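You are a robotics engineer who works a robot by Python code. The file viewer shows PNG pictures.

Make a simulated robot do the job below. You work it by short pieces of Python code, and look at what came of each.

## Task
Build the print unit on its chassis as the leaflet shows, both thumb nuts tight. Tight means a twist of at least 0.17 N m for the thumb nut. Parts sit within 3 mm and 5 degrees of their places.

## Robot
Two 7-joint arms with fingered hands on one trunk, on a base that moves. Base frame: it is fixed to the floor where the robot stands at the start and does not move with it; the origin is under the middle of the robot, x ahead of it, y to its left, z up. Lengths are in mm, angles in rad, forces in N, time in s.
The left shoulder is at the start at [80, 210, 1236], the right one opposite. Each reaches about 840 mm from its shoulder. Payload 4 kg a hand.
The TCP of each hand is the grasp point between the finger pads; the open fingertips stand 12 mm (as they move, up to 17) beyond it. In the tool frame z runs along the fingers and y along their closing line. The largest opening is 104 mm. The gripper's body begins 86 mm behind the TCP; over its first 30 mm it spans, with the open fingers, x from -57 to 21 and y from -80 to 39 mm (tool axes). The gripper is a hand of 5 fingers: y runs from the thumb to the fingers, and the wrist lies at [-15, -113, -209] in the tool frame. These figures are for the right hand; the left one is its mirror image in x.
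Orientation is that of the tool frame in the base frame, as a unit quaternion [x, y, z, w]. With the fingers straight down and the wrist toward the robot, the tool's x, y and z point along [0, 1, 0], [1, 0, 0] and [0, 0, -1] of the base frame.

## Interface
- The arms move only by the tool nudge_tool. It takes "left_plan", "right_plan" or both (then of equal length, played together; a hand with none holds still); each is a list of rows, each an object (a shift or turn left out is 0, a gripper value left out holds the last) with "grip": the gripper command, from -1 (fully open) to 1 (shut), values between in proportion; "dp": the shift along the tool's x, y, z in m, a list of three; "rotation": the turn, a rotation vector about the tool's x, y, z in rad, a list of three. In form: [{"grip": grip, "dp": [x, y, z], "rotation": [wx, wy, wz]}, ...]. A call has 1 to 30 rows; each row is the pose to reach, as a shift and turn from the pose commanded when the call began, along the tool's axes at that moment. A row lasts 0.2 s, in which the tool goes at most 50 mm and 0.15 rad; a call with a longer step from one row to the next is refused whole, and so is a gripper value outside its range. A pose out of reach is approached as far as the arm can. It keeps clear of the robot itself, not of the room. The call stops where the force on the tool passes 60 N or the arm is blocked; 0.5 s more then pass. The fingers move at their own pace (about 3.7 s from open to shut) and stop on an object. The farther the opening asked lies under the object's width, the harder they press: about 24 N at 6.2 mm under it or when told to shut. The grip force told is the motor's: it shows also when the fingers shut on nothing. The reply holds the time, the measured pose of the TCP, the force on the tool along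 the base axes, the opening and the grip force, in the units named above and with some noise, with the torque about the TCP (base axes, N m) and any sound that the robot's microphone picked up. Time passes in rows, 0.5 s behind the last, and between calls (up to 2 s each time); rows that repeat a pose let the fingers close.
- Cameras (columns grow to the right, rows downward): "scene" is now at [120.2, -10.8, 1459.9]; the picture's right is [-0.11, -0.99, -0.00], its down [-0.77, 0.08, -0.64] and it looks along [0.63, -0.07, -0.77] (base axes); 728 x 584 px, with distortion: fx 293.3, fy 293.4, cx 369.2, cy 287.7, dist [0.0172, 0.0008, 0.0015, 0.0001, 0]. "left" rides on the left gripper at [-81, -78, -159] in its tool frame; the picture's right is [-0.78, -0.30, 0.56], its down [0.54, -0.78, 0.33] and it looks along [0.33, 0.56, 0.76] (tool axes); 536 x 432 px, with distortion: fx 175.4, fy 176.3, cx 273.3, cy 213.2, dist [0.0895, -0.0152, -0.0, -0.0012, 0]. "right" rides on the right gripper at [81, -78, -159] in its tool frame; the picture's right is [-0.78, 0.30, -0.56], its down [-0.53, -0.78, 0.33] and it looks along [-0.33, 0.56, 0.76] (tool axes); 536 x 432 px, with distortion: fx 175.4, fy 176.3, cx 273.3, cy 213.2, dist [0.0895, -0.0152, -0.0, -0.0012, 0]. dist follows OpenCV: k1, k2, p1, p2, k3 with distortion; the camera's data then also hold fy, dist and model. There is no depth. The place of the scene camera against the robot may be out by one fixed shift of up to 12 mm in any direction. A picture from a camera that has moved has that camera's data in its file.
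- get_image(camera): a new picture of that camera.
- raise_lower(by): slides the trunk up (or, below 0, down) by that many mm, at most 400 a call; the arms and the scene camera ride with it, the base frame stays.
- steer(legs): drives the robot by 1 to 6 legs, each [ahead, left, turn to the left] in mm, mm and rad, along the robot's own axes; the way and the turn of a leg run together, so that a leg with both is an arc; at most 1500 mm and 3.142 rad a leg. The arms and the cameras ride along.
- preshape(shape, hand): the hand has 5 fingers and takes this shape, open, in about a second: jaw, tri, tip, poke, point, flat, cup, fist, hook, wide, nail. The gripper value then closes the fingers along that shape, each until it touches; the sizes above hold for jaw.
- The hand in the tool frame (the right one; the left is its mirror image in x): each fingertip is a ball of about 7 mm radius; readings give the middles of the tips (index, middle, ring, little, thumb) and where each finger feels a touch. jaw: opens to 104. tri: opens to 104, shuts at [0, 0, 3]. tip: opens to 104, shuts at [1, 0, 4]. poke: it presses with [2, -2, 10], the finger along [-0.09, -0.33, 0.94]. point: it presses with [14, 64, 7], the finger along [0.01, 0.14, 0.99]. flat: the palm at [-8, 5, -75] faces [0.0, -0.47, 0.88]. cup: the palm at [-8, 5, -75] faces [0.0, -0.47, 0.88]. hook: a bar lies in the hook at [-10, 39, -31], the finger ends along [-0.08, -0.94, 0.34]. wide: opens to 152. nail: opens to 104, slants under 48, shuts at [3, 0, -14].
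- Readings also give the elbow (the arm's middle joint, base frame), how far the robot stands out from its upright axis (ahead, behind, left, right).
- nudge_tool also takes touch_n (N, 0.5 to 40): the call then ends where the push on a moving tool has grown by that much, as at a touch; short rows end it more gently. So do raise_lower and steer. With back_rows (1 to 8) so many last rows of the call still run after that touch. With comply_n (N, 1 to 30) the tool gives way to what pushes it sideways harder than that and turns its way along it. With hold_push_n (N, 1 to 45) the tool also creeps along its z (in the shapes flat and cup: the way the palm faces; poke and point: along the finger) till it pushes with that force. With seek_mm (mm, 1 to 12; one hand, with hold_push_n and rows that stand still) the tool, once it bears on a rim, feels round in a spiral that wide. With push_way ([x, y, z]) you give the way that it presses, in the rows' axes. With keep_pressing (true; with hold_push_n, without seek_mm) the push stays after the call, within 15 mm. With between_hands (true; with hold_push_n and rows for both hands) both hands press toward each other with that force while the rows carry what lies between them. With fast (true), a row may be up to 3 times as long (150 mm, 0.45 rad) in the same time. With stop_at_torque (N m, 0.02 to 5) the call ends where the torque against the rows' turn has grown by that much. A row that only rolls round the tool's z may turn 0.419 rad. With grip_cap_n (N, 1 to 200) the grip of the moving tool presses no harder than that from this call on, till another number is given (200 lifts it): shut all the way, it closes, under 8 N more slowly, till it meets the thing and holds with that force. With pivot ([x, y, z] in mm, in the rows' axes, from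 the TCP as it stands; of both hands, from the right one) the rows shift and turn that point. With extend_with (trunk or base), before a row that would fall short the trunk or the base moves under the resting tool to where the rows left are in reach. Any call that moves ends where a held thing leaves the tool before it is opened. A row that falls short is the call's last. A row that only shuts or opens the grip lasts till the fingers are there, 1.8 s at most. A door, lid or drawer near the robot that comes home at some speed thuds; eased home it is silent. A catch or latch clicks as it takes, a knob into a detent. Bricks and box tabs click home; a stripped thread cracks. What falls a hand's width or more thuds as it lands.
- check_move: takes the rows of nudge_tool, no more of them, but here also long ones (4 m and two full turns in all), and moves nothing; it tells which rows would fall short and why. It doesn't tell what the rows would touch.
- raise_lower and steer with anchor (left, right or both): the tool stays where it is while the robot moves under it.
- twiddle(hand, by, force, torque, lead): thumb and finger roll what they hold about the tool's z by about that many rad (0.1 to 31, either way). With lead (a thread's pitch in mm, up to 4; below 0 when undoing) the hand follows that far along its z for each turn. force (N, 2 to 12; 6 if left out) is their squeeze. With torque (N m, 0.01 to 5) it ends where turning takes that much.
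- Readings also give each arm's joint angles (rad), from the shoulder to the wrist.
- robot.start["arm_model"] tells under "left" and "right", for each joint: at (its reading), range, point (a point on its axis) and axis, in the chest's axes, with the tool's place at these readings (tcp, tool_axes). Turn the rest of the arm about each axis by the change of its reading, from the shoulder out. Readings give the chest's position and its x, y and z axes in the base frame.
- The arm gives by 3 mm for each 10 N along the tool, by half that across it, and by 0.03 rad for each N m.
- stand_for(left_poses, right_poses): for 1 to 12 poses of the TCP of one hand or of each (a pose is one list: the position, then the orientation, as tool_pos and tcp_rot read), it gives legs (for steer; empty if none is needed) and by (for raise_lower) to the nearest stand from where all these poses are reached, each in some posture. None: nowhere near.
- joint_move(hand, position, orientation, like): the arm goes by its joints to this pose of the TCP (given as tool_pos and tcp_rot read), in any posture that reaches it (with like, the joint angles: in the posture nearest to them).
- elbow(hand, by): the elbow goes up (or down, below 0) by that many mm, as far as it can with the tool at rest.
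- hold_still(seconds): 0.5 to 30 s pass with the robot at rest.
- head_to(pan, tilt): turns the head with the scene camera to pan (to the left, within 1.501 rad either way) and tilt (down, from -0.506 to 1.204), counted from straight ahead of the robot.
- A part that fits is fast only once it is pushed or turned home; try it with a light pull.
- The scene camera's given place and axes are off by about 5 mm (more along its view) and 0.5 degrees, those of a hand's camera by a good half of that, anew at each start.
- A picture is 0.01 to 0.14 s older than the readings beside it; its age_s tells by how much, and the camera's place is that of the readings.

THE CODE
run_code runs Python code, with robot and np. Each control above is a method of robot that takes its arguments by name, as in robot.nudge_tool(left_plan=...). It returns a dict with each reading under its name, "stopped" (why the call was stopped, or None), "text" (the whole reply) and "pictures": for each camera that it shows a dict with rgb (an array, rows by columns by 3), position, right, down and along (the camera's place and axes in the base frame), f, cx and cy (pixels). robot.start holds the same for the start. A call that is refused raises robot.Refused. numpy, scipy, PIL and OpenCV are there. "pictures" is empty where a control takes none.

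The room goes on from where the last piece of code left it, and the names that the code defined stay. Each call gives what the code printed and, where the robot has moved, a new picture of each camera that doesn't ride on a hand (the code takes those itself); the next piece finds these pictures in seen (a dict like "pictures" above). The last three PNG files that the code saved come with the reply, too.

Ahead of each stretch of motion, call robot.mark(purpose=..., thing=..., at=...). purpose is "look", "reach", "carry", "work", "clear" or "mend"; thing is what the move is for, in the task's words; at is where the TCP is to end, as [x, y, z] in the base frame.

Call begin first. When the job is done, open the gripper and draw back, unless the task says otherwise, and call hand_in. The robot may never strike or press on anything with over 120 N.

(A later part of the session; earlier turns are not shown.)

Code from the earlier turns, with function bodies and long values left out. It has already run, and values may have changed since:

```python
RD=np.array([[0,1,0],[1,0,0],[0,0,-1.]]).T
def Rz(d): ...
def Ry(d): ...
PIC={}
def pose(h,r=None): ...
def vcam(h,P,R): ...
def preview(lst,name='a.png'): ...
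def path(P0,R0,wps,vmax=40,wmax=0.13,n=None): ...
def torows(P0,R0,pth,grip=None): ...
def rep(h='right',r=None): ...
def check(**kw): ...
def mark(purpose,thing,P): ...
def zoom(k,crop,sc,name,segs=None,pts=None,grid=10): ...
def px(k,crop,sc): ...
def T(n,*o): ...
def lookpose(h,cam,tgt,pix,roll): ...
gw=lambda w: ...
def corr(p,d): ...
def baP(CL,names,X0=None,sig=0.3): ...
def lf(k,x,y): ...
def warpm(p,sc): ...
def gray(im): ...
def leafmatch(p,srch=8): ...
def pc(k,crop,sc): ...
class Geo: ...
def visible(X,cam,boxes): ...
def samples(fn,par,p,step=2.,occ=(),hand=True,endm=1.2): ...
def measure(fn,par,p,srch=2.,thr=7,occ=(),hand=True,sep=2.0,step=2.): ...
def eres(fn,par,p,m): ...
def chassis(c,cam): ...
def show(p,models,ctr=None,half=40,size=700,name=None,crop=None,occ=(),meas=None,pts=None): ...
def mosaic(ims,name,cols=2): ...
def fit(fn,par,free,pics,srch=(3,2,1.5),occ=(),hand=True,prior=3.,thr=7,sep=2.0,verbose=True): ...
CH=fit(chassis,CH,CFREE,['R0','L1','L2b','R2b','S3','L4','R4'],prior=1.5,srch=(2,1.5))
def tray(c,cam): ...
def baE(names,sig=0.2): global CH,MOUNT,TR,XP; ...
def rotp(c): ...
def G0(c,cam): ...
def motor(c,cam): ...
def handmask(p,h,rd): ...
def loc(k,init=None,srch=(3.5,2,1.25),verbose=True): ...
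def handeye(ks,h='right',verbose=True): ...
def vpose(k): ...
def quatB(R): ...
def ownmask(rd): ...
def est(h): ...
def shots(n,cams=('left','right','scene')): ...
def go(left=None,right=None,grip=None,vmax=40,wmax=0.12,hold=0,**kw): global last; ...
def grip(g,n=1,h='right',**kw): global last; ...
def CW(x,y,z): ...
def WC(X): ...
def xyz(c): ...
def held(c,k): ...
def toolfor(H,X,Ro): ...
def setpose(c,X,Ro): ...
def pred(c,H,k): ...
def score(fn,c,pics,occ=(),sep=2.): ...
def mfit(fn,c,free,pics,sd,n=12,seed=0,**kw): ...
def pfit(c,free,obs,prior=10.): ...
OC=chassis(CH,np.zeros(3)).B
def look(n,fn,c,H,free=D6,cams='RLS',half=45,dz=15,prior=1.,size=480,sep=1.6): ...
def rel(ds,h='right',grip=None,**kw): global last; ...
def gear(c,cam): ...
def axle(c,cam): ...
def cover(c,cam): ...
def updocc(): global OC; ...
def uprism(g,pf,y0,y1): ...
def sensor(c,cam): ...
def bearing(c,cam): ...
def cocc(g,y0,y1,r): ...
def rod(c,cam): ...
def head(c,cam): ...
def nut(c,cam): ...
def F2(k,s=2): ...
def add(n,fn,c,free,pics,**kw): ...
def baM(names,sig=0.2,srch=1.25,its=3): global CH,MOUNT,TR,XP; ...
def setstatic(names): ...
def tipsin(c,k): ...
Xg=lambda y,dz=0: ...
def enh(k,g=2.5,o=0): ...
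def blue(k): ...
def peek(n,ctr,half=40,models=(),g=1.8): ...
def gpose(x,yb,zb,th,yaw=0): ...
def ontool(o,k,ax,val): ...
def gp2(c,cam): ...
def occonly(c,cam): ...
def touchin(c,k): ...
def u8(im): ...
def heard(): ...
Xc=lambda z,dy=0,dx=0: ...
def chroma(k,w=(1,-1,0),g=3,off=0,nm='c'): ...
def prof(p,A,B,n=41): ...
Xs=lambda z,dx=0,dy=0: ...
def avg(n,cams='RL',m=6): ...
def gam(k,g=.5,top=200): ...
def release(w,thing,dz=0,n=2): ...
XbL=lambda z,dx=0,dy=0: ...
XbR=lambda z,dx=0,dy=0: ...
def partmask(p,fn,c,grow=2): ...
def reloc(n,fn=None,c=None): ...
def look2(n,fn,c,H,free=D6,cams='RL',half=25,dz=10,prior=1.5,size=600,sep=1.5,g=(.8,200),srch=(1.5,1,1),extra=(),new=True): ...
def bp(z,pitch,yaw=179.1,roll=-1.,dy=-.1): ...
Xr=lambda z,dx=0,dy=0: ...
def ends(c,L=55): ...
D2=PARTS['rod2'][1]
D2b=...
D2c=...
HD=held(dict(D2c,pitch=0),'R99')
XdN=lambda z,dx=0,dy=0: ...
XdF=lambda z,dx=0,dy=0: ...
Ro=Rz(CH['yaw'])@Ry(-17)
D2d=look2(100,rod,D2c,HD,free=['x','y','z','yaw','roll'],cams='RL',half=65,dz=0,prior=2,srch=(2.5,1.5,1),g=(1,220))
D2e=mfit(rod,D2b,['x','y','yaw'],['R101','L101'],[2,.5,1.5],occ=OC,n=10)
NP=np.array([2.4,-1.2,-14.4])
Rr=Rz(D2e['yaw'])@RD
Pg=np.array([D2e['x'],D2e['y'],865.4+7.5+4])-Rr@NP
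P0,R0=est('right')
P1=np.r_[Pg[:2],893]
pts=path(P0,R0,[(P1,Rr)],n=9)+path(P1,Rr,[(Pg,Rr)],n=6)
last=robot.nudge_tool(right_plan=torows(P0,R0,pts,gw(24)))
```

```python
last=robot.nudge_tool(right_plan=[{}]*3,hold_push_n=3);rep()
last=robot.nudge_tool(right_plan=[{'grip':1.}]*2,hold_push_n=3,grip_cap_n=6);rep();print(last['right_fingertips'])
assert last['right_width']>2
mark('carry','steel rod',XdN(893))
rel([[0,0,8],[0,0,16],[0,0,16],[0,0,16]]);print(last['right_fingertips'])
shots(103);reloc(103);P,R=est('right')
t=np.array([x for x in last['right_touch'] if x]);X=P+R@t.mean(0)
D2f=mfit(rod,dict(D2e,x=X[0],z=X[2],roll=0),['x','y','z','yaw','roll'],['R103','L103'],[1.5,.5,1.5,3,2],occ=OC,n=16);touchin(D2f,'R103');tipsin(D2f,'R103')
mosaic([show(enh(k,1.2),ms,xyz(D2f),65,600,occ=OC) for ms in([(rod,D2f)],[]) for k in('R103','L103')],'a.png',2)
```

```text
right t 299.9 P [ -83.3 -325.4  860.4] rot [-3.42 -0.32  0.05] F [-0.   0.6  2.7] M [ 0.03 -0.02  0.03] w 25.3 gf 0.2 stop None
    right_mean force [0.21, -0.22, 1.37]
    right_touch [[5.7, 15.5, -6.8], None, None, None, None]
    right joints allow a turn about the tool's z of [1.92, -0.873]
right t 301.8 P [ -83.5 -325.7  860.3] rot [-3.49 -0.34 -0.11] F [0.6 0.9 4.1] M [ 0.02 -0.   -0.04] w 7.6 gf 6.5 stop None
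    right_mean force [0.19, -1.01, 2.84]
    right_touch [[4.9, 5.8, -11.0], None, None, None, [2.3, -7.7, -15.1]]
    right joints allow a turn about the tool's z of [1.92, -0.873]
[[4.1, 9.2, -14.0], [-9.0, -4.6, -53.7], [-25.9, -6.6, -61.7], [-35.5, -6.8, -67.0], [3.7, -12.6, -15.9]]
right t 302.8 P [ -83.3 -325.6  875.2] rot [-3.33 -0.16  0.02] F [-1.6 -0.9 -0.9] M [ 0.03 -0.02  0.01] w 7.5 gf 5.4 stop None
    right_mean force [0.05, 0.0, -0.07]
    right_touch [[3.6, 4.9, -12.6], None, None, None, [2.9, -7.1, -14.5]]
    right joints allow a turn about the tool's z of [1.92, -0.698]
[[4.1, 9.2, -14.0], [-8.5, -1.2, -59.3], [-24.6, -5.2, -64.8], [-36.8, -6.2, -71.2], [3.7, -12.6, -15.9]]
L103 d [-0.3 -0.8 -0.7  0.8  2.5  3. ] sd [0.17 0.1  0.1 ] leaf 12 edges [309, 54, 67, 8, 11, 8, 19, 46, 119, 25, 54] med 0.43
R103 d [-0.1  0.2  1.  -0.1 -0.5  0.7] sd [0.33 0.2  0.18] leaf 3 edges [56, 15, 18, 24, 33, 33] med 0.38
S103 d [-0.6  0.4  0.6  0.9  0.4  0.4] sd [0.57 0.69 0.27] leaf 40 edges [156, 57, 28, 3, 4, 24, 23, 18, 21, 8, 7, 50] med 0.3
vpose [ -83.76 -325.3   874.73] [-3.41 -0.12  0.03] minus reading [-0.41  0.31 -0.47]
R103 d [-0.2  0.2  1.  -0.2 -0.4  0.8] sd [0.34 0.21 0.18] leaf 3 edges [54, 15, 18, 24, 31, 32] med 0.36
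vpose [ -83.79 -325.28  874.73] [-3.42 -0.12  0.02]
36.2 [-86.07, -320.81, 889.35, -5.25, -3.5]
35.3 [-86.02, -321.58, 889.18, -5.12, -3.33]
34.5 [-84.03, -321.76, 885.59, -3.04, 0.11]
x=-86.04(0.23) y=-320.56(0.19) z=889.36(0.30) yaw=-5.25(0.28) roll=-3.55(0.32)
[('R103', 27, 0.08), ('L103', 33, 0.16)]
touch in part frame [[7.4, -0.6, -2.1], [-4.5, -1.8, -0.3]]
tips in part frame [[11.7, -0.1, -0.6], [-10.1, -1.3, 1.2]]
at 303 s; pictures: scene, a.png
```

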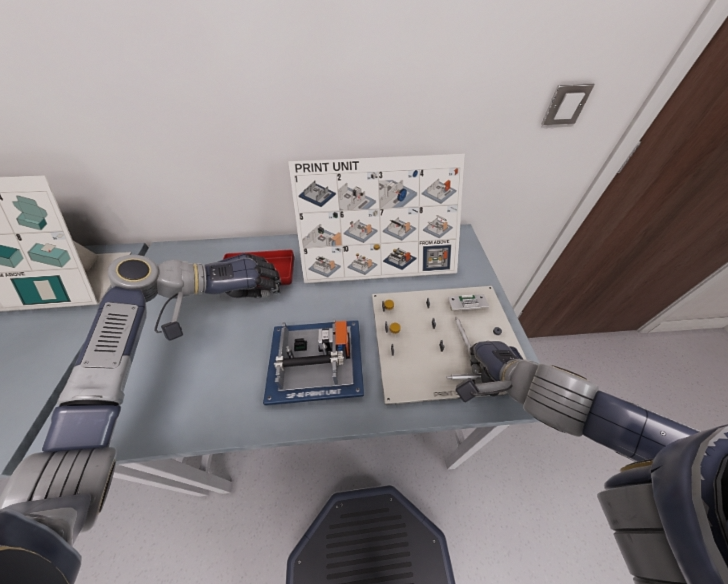

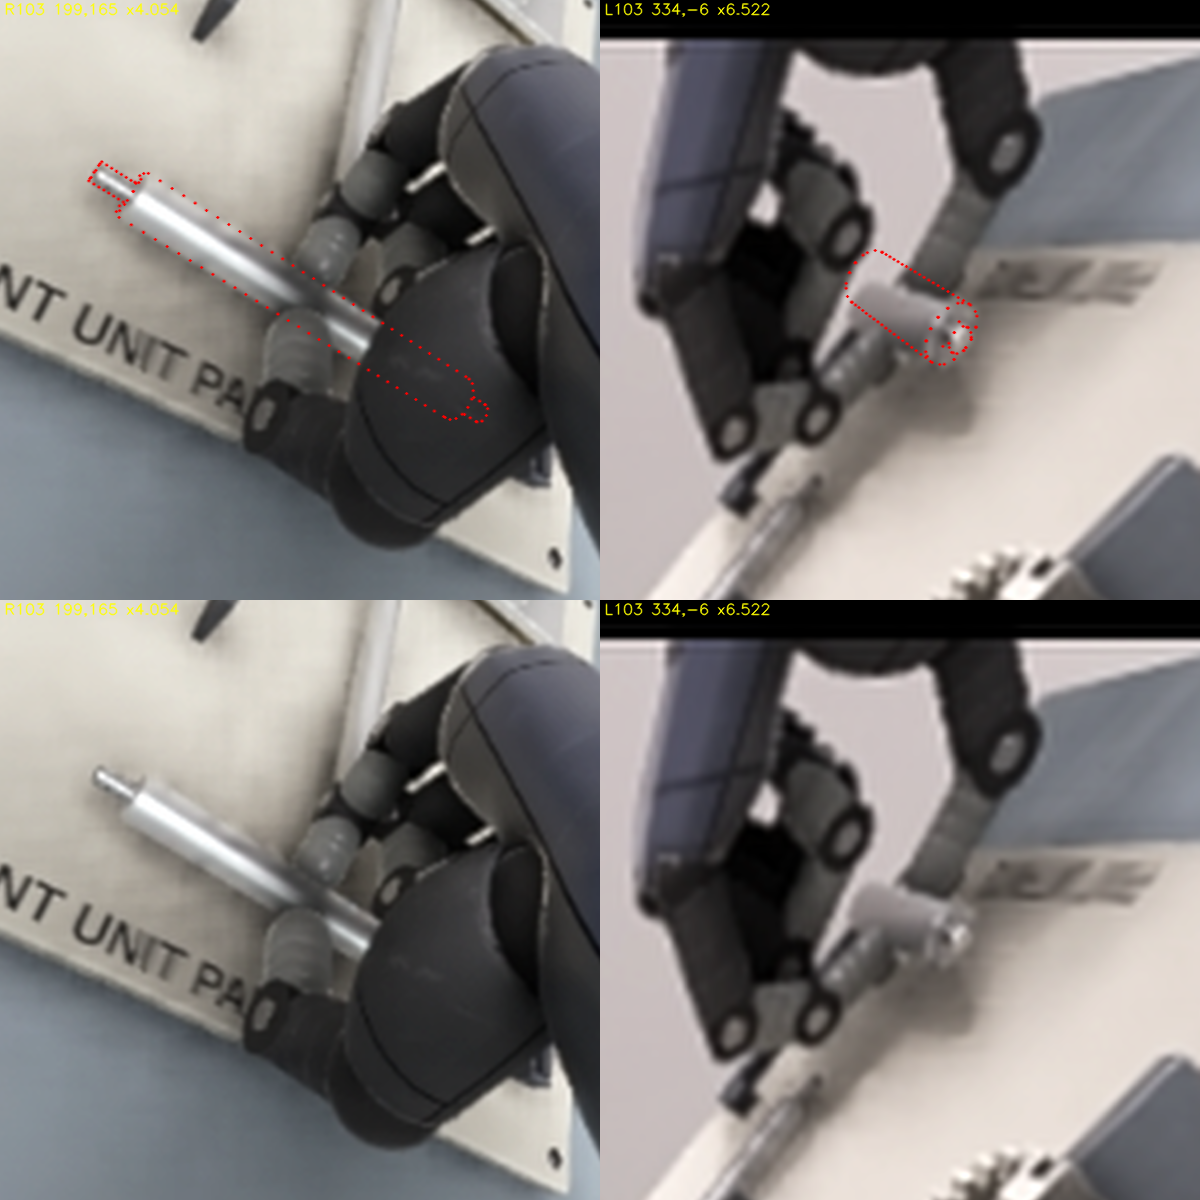

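```python
D2f=fit(rod,dict(D2e,x=-84.3,y=-322.3,z=886.2,yaw=-3.1,roll=0),['x','y','z','yaw','roll'],['R103','L103'],srch=(1.25,1),occ=OC,prior=.7)
HD=held(dict(D2f,pitch=0),'R103');Ro=Rz(CH['yaw'])@Ry(-20)
P0,R0=est('right')
wps=[(P0+[0,5,20],R0),toolfor(HD,CW(-72,-200,932),Rz(-2)@Ry(-8)),toolfor(HD,CW(-60,0,935),Ro),toolfor(HD,XdN(930),Ro),toolfor(HD,XdN(924),Ro)]
check(right=wps+[toolfor(HD,XdN(907),Ro)])
mark('carry','steel rod',toolfor(HD,XdN(907.3),Ro)[0])
go(right=wps,vmax=18,hold=1)
D2g=look2(104,rod,dict(D2f,pitch=0),HD,free=['x','y','z','yaw','roll'],cams='RL',half=65,dz=0,prior=3,srch=(3,2,1.25),size=700);ends(D2g)
```

```text
x=-84.12(0.20) y=-321.85(0.27) z=885.63(0.25) yaw=-3.17(0.27) roll=0.08(0.27)
[('R103', 24, 0.07), ('L103', 28, 0.16)]
every row is in reach
right fingertips at the last pose, as now bent (base frame): [[641.0, 154.0, 915.0], [612.0, 151.0, 953.0], [602.0, 138.0, 957.0], [595.0, 128.0, 963.0], [621.0, 161.0, 909.0]]
right t 308.0 P [-52.3  14.2 916. ] rot [ -1.04 -20.26  -0.08] F [ 0.8  0.1 -0.8] M [ 0.01  0.   -0.04] w 6.5 gf 5.8 stop None
    right_touch [[3.2, 4.7, -12.7], None, None, None, [1.8, -6.8, -14.0]]
    right joints allow a turn about the tool's z of [0.524, -4.887]
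L104 d [-0.7  0.3 -1.9 -0.5  2.1  1. ] sd [0.19 0.13 0.11] leaf 12 edges [254, 40, 66, 8, 11, 9, 19, 45, 118, 15, 46] med 0.47
R104 d [-1.2  0.8 -1.  -2.6  0.  -0.4] sd [0.22 0.18 0.27] leaf 26 edges [109, 14, 31, 29] med 0.23
S104 d [-0.2  0.3  0.7  0.7 -0.   0.3] sd [0.57 0.64 0.28] leaf 40 edges [110, 61, 22, 3, 5, 22, 23, 18, 21, 7, 5, 9] med 0.23
vpose [-53.02  15.78 914.79] [ -1.14 -20.12  -0.2 ] minus reading [-0.74  1.59 -1.21]
R104 d [-1.3  0.7 -1.  -2.8  0.2 -0.5] sd [0.23 0.19 0.26] leaf 26 edges [109, 14, 7, 18, 18] med 0.2
vpose [-52.96  15.82 914.77] [ -1.15 -20.12  -0.21]
pred {'x': -57.12, 'y': 19.28, 'z': 924.84, 'yaw': -0.88, 'pitch': -20.0, 'roll': 0.16}
x=-58.14(0.09) y=18.81(0.17) z=924.00(0.14) yaw=-1.24(0.13) roll=0.02(0.16)
[('R104', 27, 0.4), ('L104', 53, 0.3)]
in chassis frame [-58.31  14.3  924.  ]
touch in part frame [[6.4, 0.3, 2.3], [-5.1, -1.1, 3.5]]
ends [[-57.8, 69.3, 924.02], [-58.82, -40.69, 923.98]]
at 308 s; pictures: scene, a.png
```

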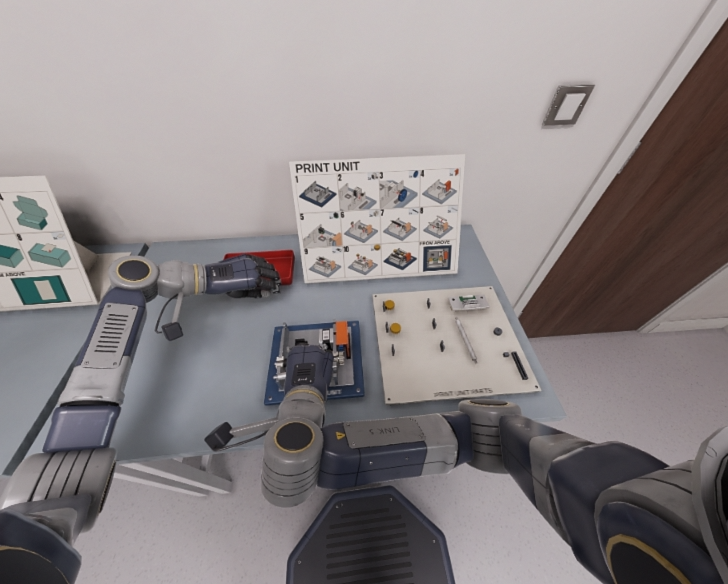

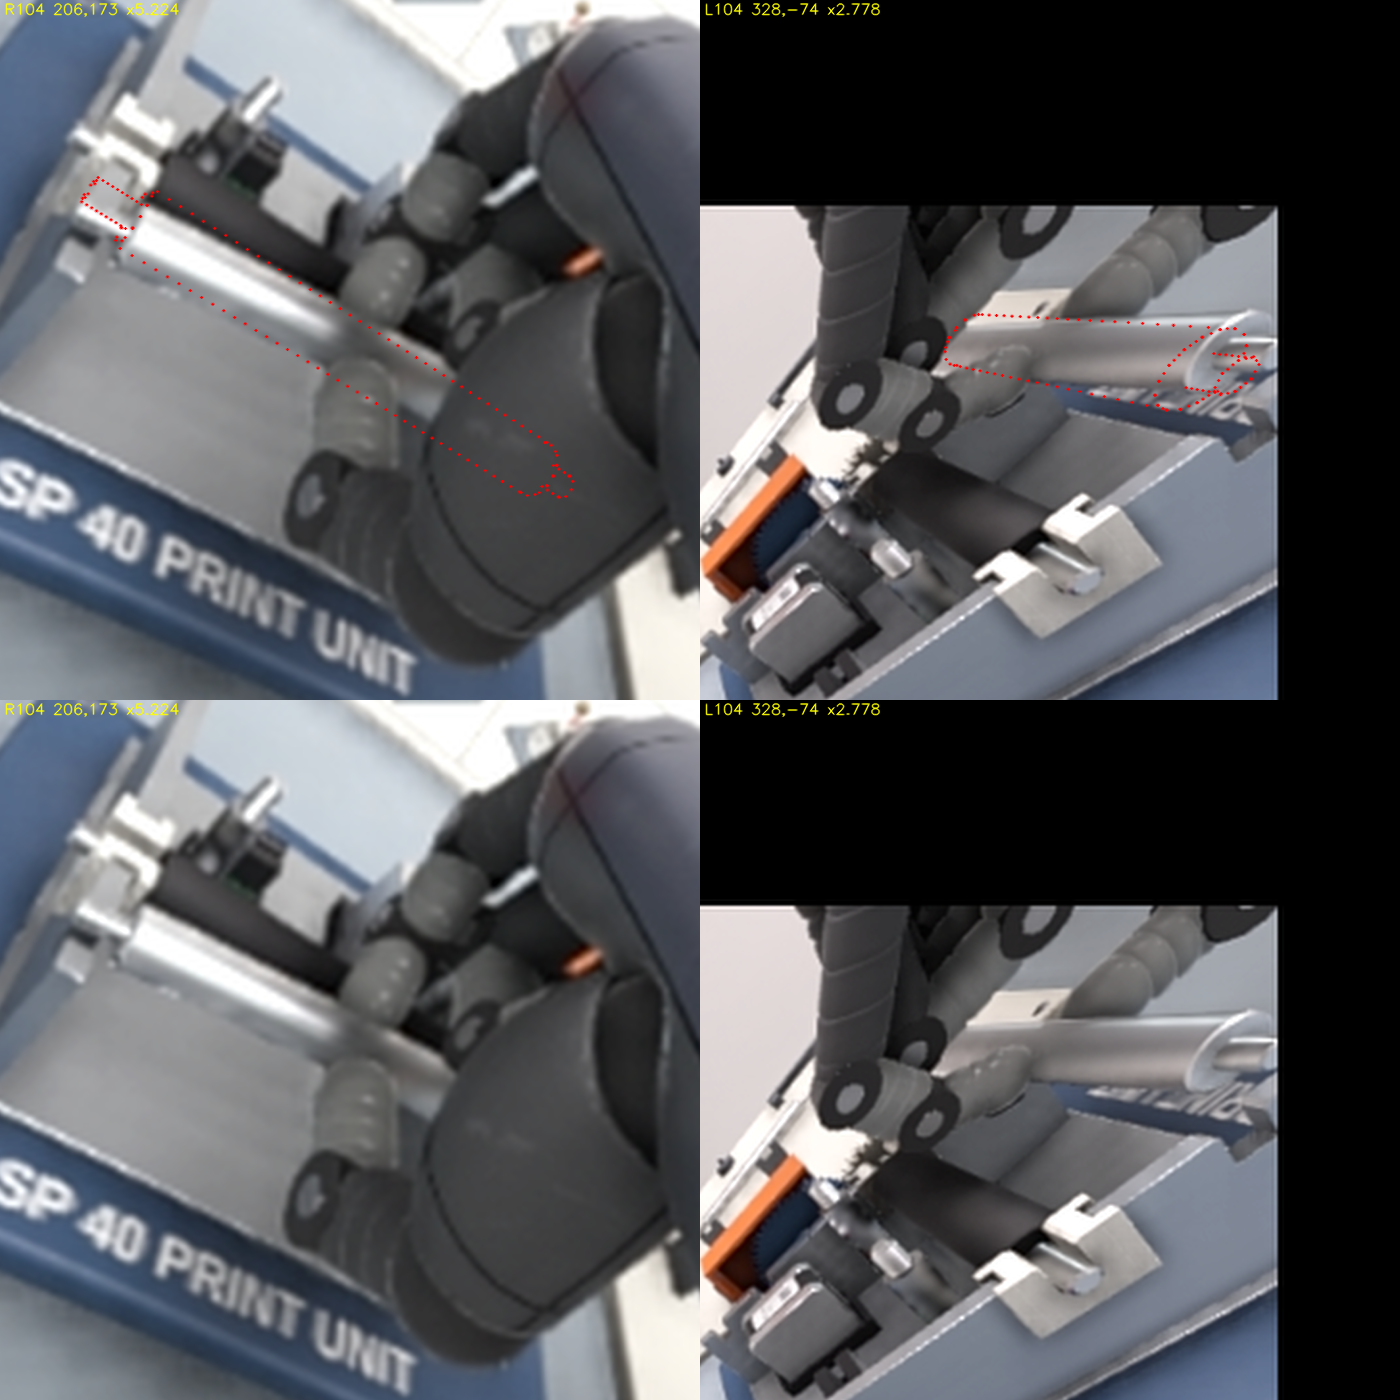

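```python
F5=['x','y','z','yaw','roll']
def rodfit(n,c,cams='RLS',sd=(.8,.5,.6,1.5,.7),N=12):
    gs=[gam(x+str(n),.9,230) for x in cams]
    for g in gs:
        if g['name'][0]=='S': g['mask']=g['hm']
    c2=mfit(rod,c,F5,gs,sd,occ=OC,sep=1.5,n=N);print(WC(xyz(c2)));ends(c2)
    if any(last.get('right_touch') or []): touchin(c2,'R%d'%n)
    mosaic([show(k,ms,xyz(c2),65 if k['name'][0]!='L' else 45,520,occ=OC) for ms in([(rod,c2)],[]) for k in gs],'a.png',len(gs));return c2
D2h=rodfit(104,dict(D2g,x=-57.7,yaw=2.5,z=925,pitch=0))
```

```text
63.3 [-57.39, 18.86, 925.12, 3.72, -2.33]
54.3 [-58.3, 19.2, 923.47, 0.97, 0.27]
46.2 [-58.11, 18.86, 923.87, 0.35, 1.37]
x=-57.38(0.07) y=18.85(0.13) z=925.17(0.11) yaw=3.77(0.09) roll=-2.39(0.14)
[('R104', 31, 0.14), ('L104', 63, 0.21), ('S104', 9, 0.2)]
[-57.547  14.347 925.169]
ends [[-61.83, 69.13, 922.88], [-53.27, -40.44, 927.46]]
touch in part frame [[4.5, -0.3, 3.1], [-6.8, -0.6, 0.4]]
at 308 s; pictures: a.png
```

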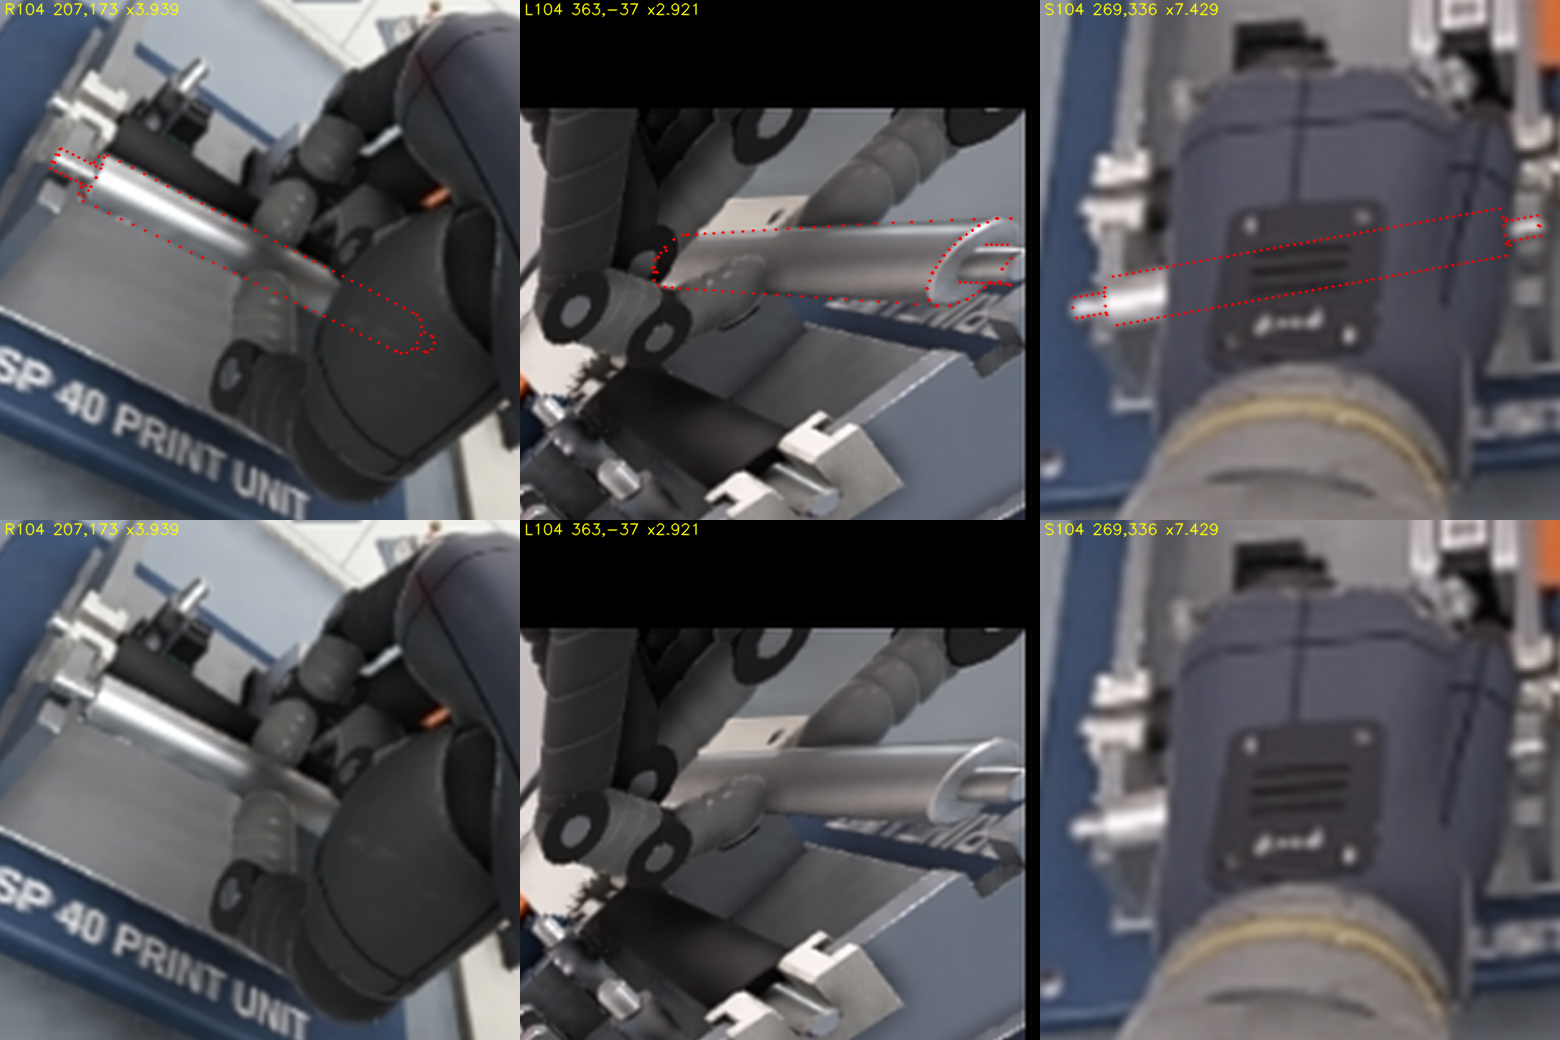

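```python
HD=held(D2h,'R104');Ro=Rz(CH['yaw'])
go(right=[toolfor(HD,XdN(920.5),Ro),toolfor(HD,XdN(917.2),Ro)],vmax=1.5,wmax=.025,hold=1)
shots(105);reloc(105,rod,pred(D2h,HD,'R105'))
D2i=rodfit(105,dict(pred(D2h,HD,'R105'),pitch=0))
```

```text
right t 309.7 P [-52.3  14.6 908.1] rot [ -5.35 -20.12   0.71] F [-0.1 -0.1 -0.8] M [ 0.01 -0.03 -0.03] w 6.3 gf 5.9 stop None
    right_touch [[3.0, 4.4, -13.6], None, None, None, [3.4, -7.2, -14.4]]
    right joints allow a turn about the tool's z of [0.524, -5.061]
L105 d [-0.4  0.1 -1.9 -0.9  1.6  1.5] sd [0.19 0.14 0.11] leaf 12 edges [246, 40, 65, 8, 11, 9, 19, 47, 117, 13, 43] med 0.45
R105 d [-0.4 -0.7 -1.1 -3.9  1.1 -0.5] sd [0.22 0.17 0.3 ] leaf 31 edges [117, 11, 31, 29] med 0.29
S105 d [-0.3  0.2  0.7  0.6  0.1  0.3] sd [0.57 0.62 0.26] leaf 40 edges [112, 74, 23, 3, 5, 23, 23, 18, 21, 7, 4, 12] med 0.24
vpose [-52.92  15.45 907.08] [ -5.49 -20.05   0.58] minus reading [-0.59  0.85 -1.02]
R105 d [-0.5 -0.7 -1.  -3.7  1.3 -0.5] sd [0.22 0.18 0.29] leaf 31 edges [114, 10, 9, 25, 19] med 0.26
vpose [-52.89  15.45 906.98] [ -5.49 -20.07   0.57]
62.2 [-56.84, 18.79, 917.13, -2.72, 0.06]
62.0 [-56.85, 18.76, 917.1, -2.74, 0.05]
44.6 [-57.44, 19.21, 917.61, -1.73, 1.03]
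x=-56.84(0.11) y=18.78(0.16) z=917.13(0.22) yaw=-2.72(0.15) roll=0.07(0.29)
[('R105', 30, 0.27), ('L105', 55, 0.16), ('S105', 11, 0.21)]
[-57.013  14.29  917.125]
ends [[-55.07, 69.26, 917.2], [-58.96, -40.68, 917.05]]
touch in part frame [[3.7, -0.7, 4.3], [-7.4, 0.3, 1.1]]
at 310 s; pictures: scene, a.png
```

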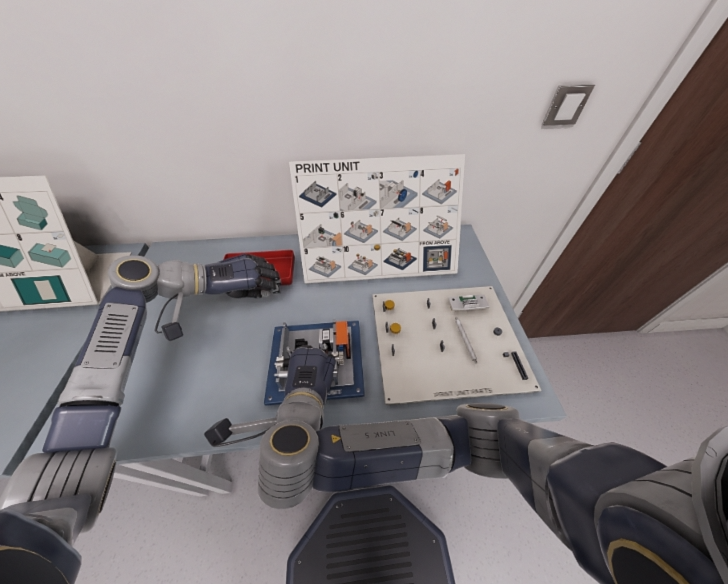

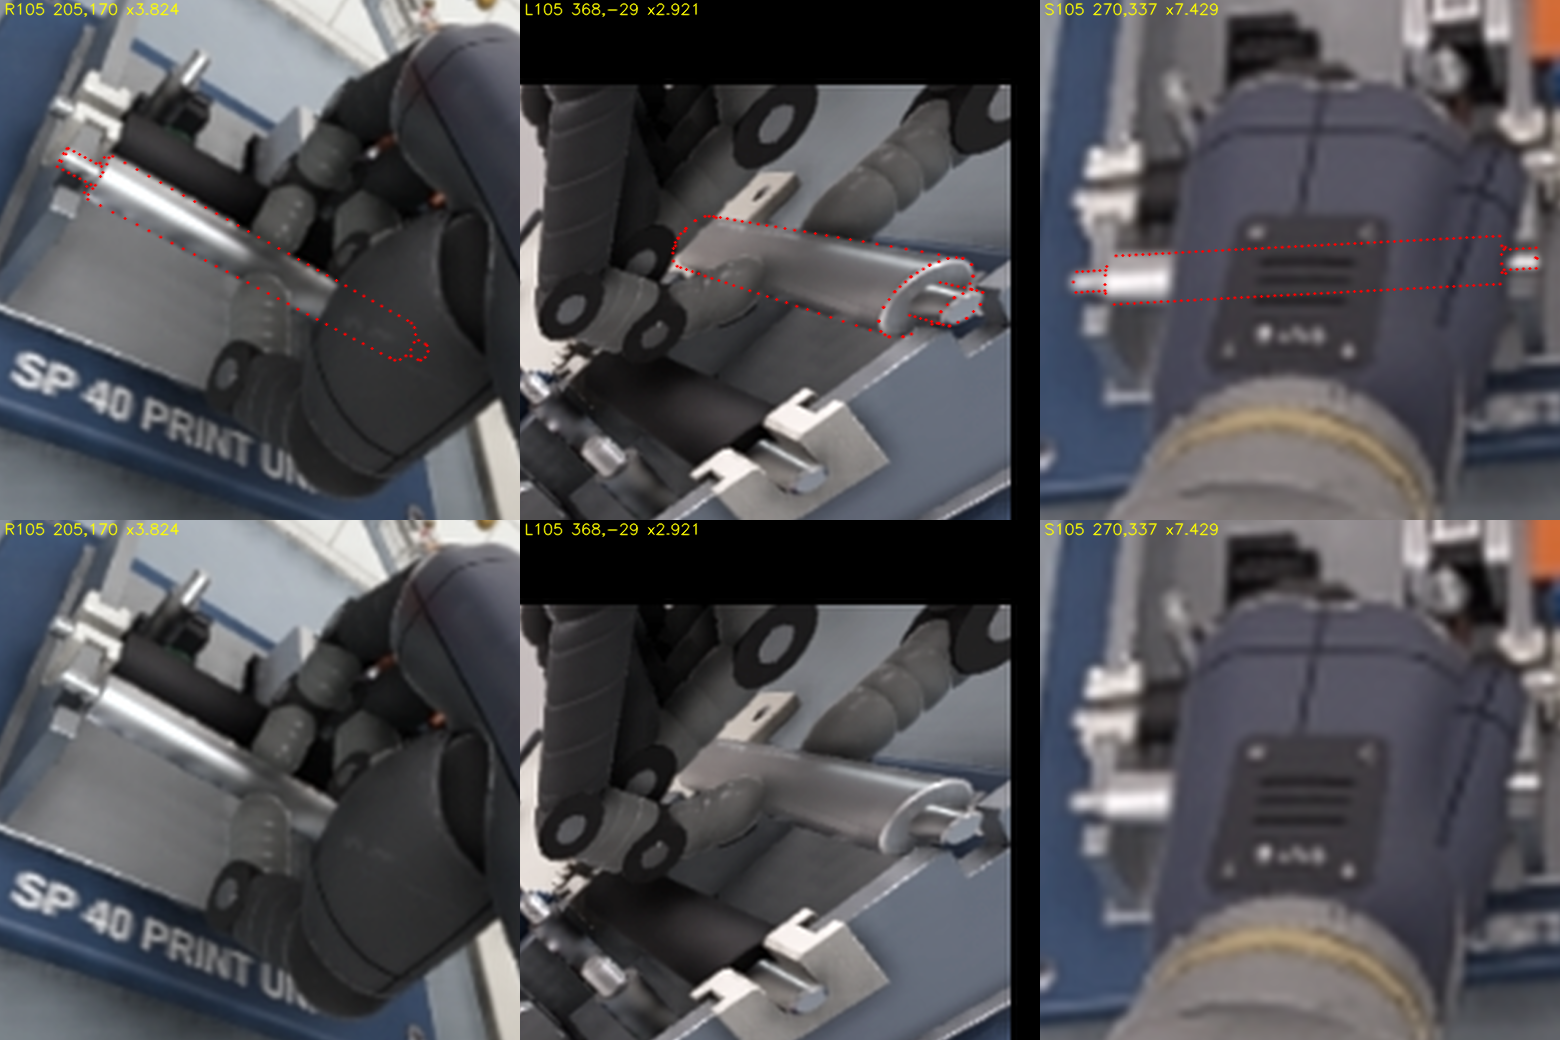

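```python
HD=held(D2i,'R105')
go(right=[toolfor(HD,XdN(916.3),Ro),toolfor(HD,XdN(913.),Ro)],vmax=1.2,wmax=.018)
shots(106);reloc(106,rod,pred(D2i,HD,'R106'))
D2j=rodfit(106,dict(pred(D2i,HD,'R106'),pitch=0))
```

```text
right t 311.0 P [-52.   13.  903.9] rot [ -3.69 -19.94   0.98] F [ 0.2 -0.6  0. ] M [-0.02 -0.01  0.05] w 6.3 gf 6.4 stop None
    right_touch [[3.6, 3.7, -13.4], None, None, None, [3.2, -7.2, -14.0]]
    right joints allow a turn about the tool's z of [0.524, -5.061]
L106 d [-0.5  0.3 -1.8 -0.7  1.8  1.4] sd [0.21 0.15 0.12] leaf 12 edges [252, 41, 66, 8, 10, 8, 19, 45, 117, 13, 38] med 0.49
R106 d [-0.4 -0.7 -1.1 -2.   1.   0.6] sd [0.21 0.17 0.29] leaf 30 edges [116, 11, 32, 28] med 0.29
S106 d [-0.2  0.3  0.6  0.7 -0.1  0.2] sd [0.56 0.63 0.26] leaf 40 edges [118, 76, 22, 3, 5, 23, 23, 18, 21, 7, 4, 14] med 0.23
vpose [-52.2   15.01 903.73] [ -3.72 -19.88   0.94] minus reading [-0.25  1.98 -0.17]
R106 d [-0.5 -0.6 -1.1 -1.7  1.1  0.6] sd [0.21 0.18 0.29] leaf 30 edges [108, 9, 8, 27, 20] med 0.26
vpose [-52.2   14.98 903.6 ] [ -3.71 -19.9    0.94]
50.2 [-55.76, 18.55, 914.51, -0.45, -1.94]
48.6 [-55.67, 18.48, 914.64, -0.32, -2.21]
48.5 [-55.69, 18.48, 914.65, -0.29, -2.19]
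x=-55.69(0.14) y=18.53(0.15) z=914.64(0.27) yaw=-0.31(0.18) roll=-2.13(0.34)
[('R106', 28, 0.23), ('L106', 48, 0.23), ('S106', 11, 0.32)]
[-55.856  14.053 914.641]
ends [[-56.23, 69.01, 912.6], [-55.48, -40.91, 916.68]]
touch in part frame [[2.6, -0.5, 2.9], [-7.8, -0.1, -0.2]]
at 311 s; pictures: scene, a.png
```

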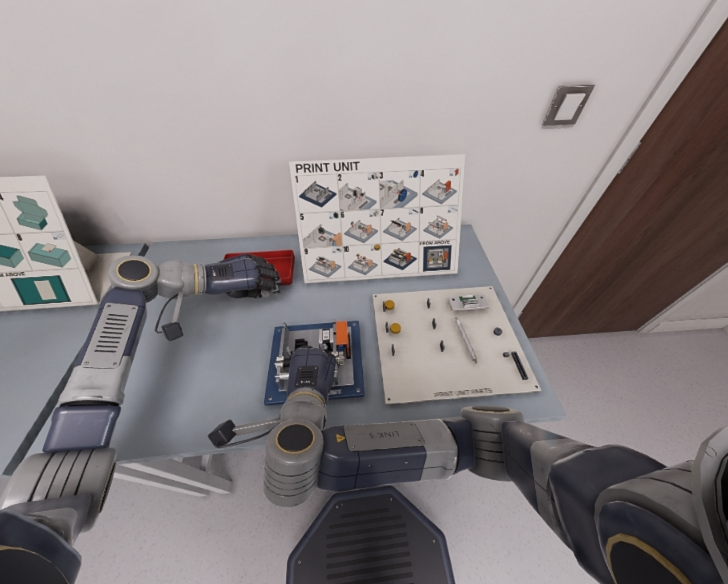

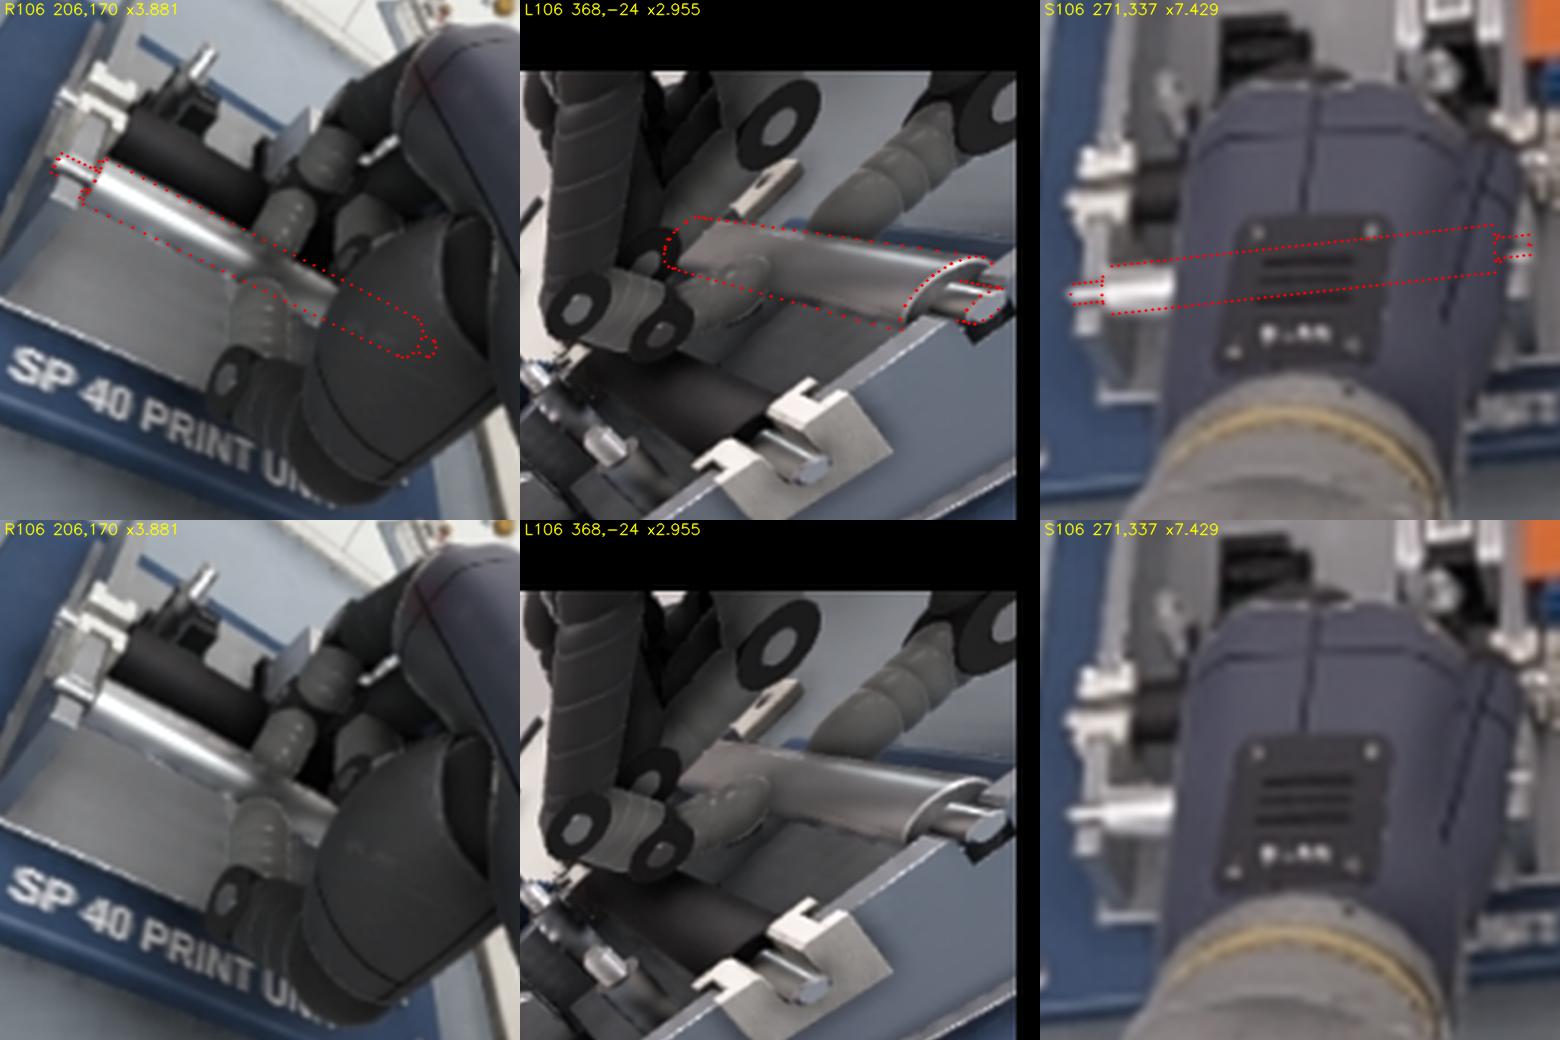

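```python
c=dict(pred(D2i,HD,'R106'),pitch=0);ends(c)
gs=[gam(x+'106',.9,230) for x in 'RLS']
c2=fit(rod,c,F5,gs,srch=(1.25,1),occ=OC,sep=1.5,prior=.7);ends(c2)
mosaic([show(gs[2],[(rod,q)] if q else [(chassis,CH)],XdN(913,0,-52),20,400) for q in(D2j,c2,None)]+[show(gs[2],[],XdN(913,0,-52),20,400)]+[show(gs[1],[(rod,q)] if q else [],XdN(913,0,-25),28,400,occ=OC) for q in(D2j,c2,None)]+[show(gs[0],[(rod,c2)],XdN(913,0,10),45,400,occ=OC)],'a.png',4)
```

```text
ends [[-56.05, 68.76, 913.58], [-56.73, -41.24, 913.91]]
x=-56.19(0.20) y=18.58(0.14) z=913.66(0.40) yaw=-0.96(0.24) roll=-0.82(0.45)
[('R106', 32, 0.27), ('L106', 36, 0.15), ('S106', 12, 0.27)]
ends [[-56.1, 69.08, 912.87], [-56.61, -40.9, 914.44]]
at 311 s; pictures: a.png
```

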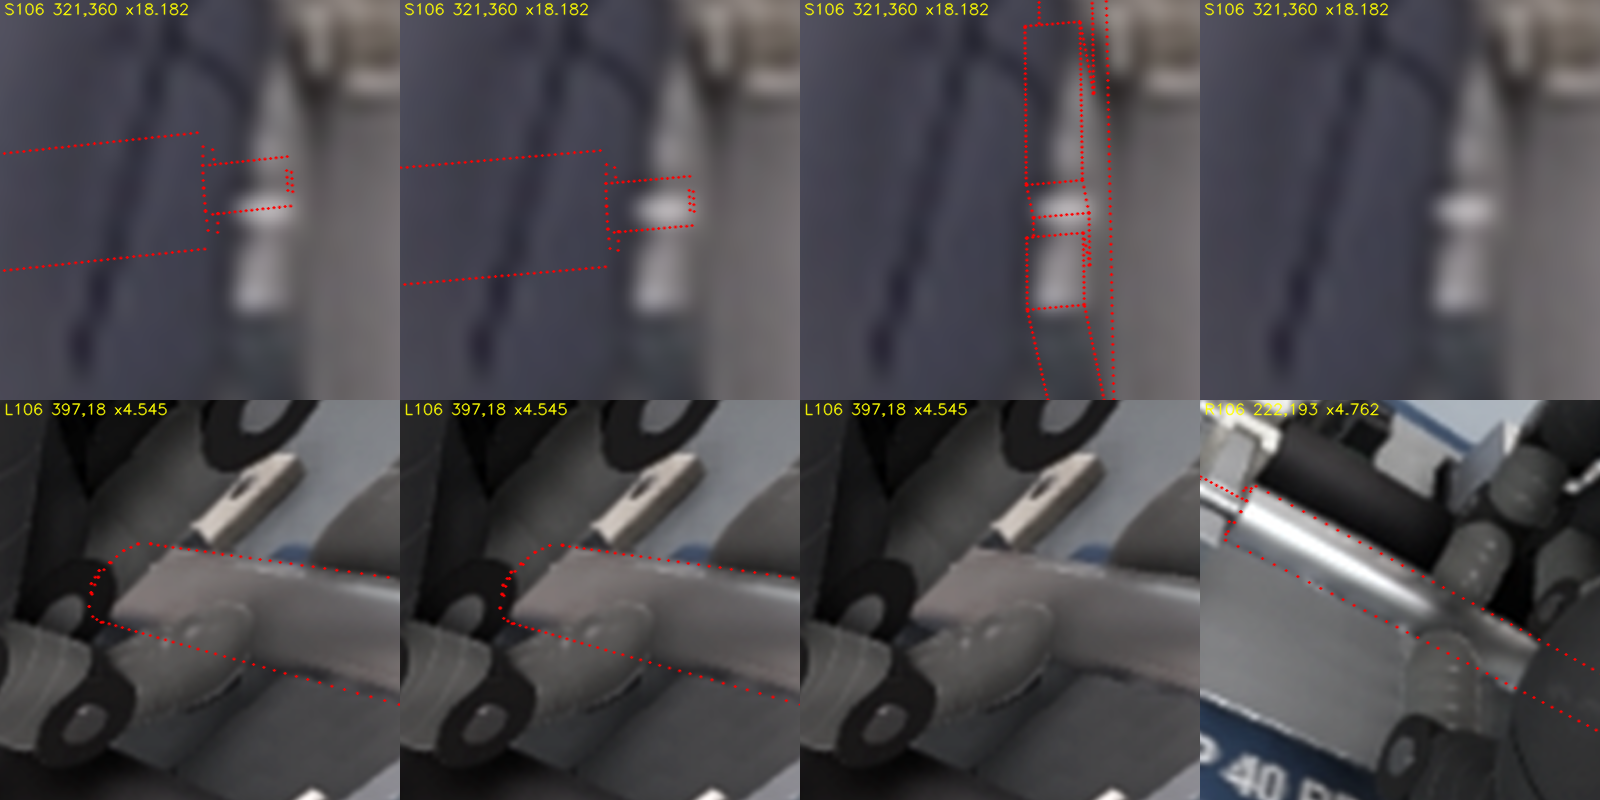

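```python
rel([[-.03*i,0,-1.*i] for i in range(1,9)],touch_n=3);heard()
shots(107);reloc(107,rod,pred(D2i,HD,'R107'));c=dict(pred(D2i,HD,'R107'),pitch=0);ends(c)
D2k=rodfit(107,dict(c,z=max(c['z'],907.3)),N=1)
```

```text
right t 312.8 P [-51.   12.4 899.8] rot [ -3.69 -19.94   0.98] F [-0.4 -0.1  0.4] M [-0.04  0.01  0.01] w 6.3 gf 5.6 stop stopped in row 6 (right hand): the force on the tool changed by as much as was asked; the commanded pose now lies on the row's line, as far along as the tool got
    right_touch [[3.8, 4.1, -13.2], None, None, None, [2.6, -6.6, -14.4]]
    right joints allow a turn about the tool's z of [0.524, -5.061]
    stopped in row 6 (right hand) the force on the tool changed by as much as was asked; the commanded pose now lies on the row's line, as far along as the tool got
sound: []
L107 d [-0.2 -0.4 -2.6 -3.6  0.4  2.3] sd [0.22 0.18 0.13] leaf 12 edges [247, 39, 63, 8, 11, 6, 20, 47, 117, 7, 27] med 0.54
R107 d [-1.3  0.9 -0.7 -1.3  0.4 -0.9] sd [0.21 0.18 0.3 ] leaf 30 edges [117, 9, 35, 29] med 0.27
S107 d [-0.3  0.5  0.8  1.  -0.1  0.1] sd [0.57 0.67 0.27] leaf 40 edges [118, 75, 23, 3, 5, 23, 23, 18, 21, 7, 2, 14] med 0.24
vpose [-52.    14.6  898.89] [ -3.72 -19.94   0.93] minus reading [-1.02  2.17 -0.91]
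R107 d [-1.4  1.  -0.7 -1.1  0.5 -0.9] sd [0.21 0.18 0.31] leaf 31 edges [111, 9, 9, 31, 28] med 0.26
vpose [-51.96  14.6  898.79] [ -3.72 -19.95   0.93]
ends [[-55.81, 68.38, 908.76], [-56.5, -41.62, 909.1]]
48.3 [-56.23, 17.9, 908.64, -1.0, 0.2]
x=-56.22(0.12) y=17.91(0.18) z=908.65(0.23) yaw=-1.00(0.17) roll=0.19(0.33)
[('R107', 28, 0.23), ('L107', 41, 0.33), ('S107', 11, 0.23)]
[-56.378  13.419 908.653]
ends [[-56.09, 68.42, 908.83], [-56.66, -41.58, 908.47]]
touch in part frame [[3.8, 0.1, 4.1], [-6.7, -0.6, 1.5]]
at 313 s; pictures: scene, a.png
```

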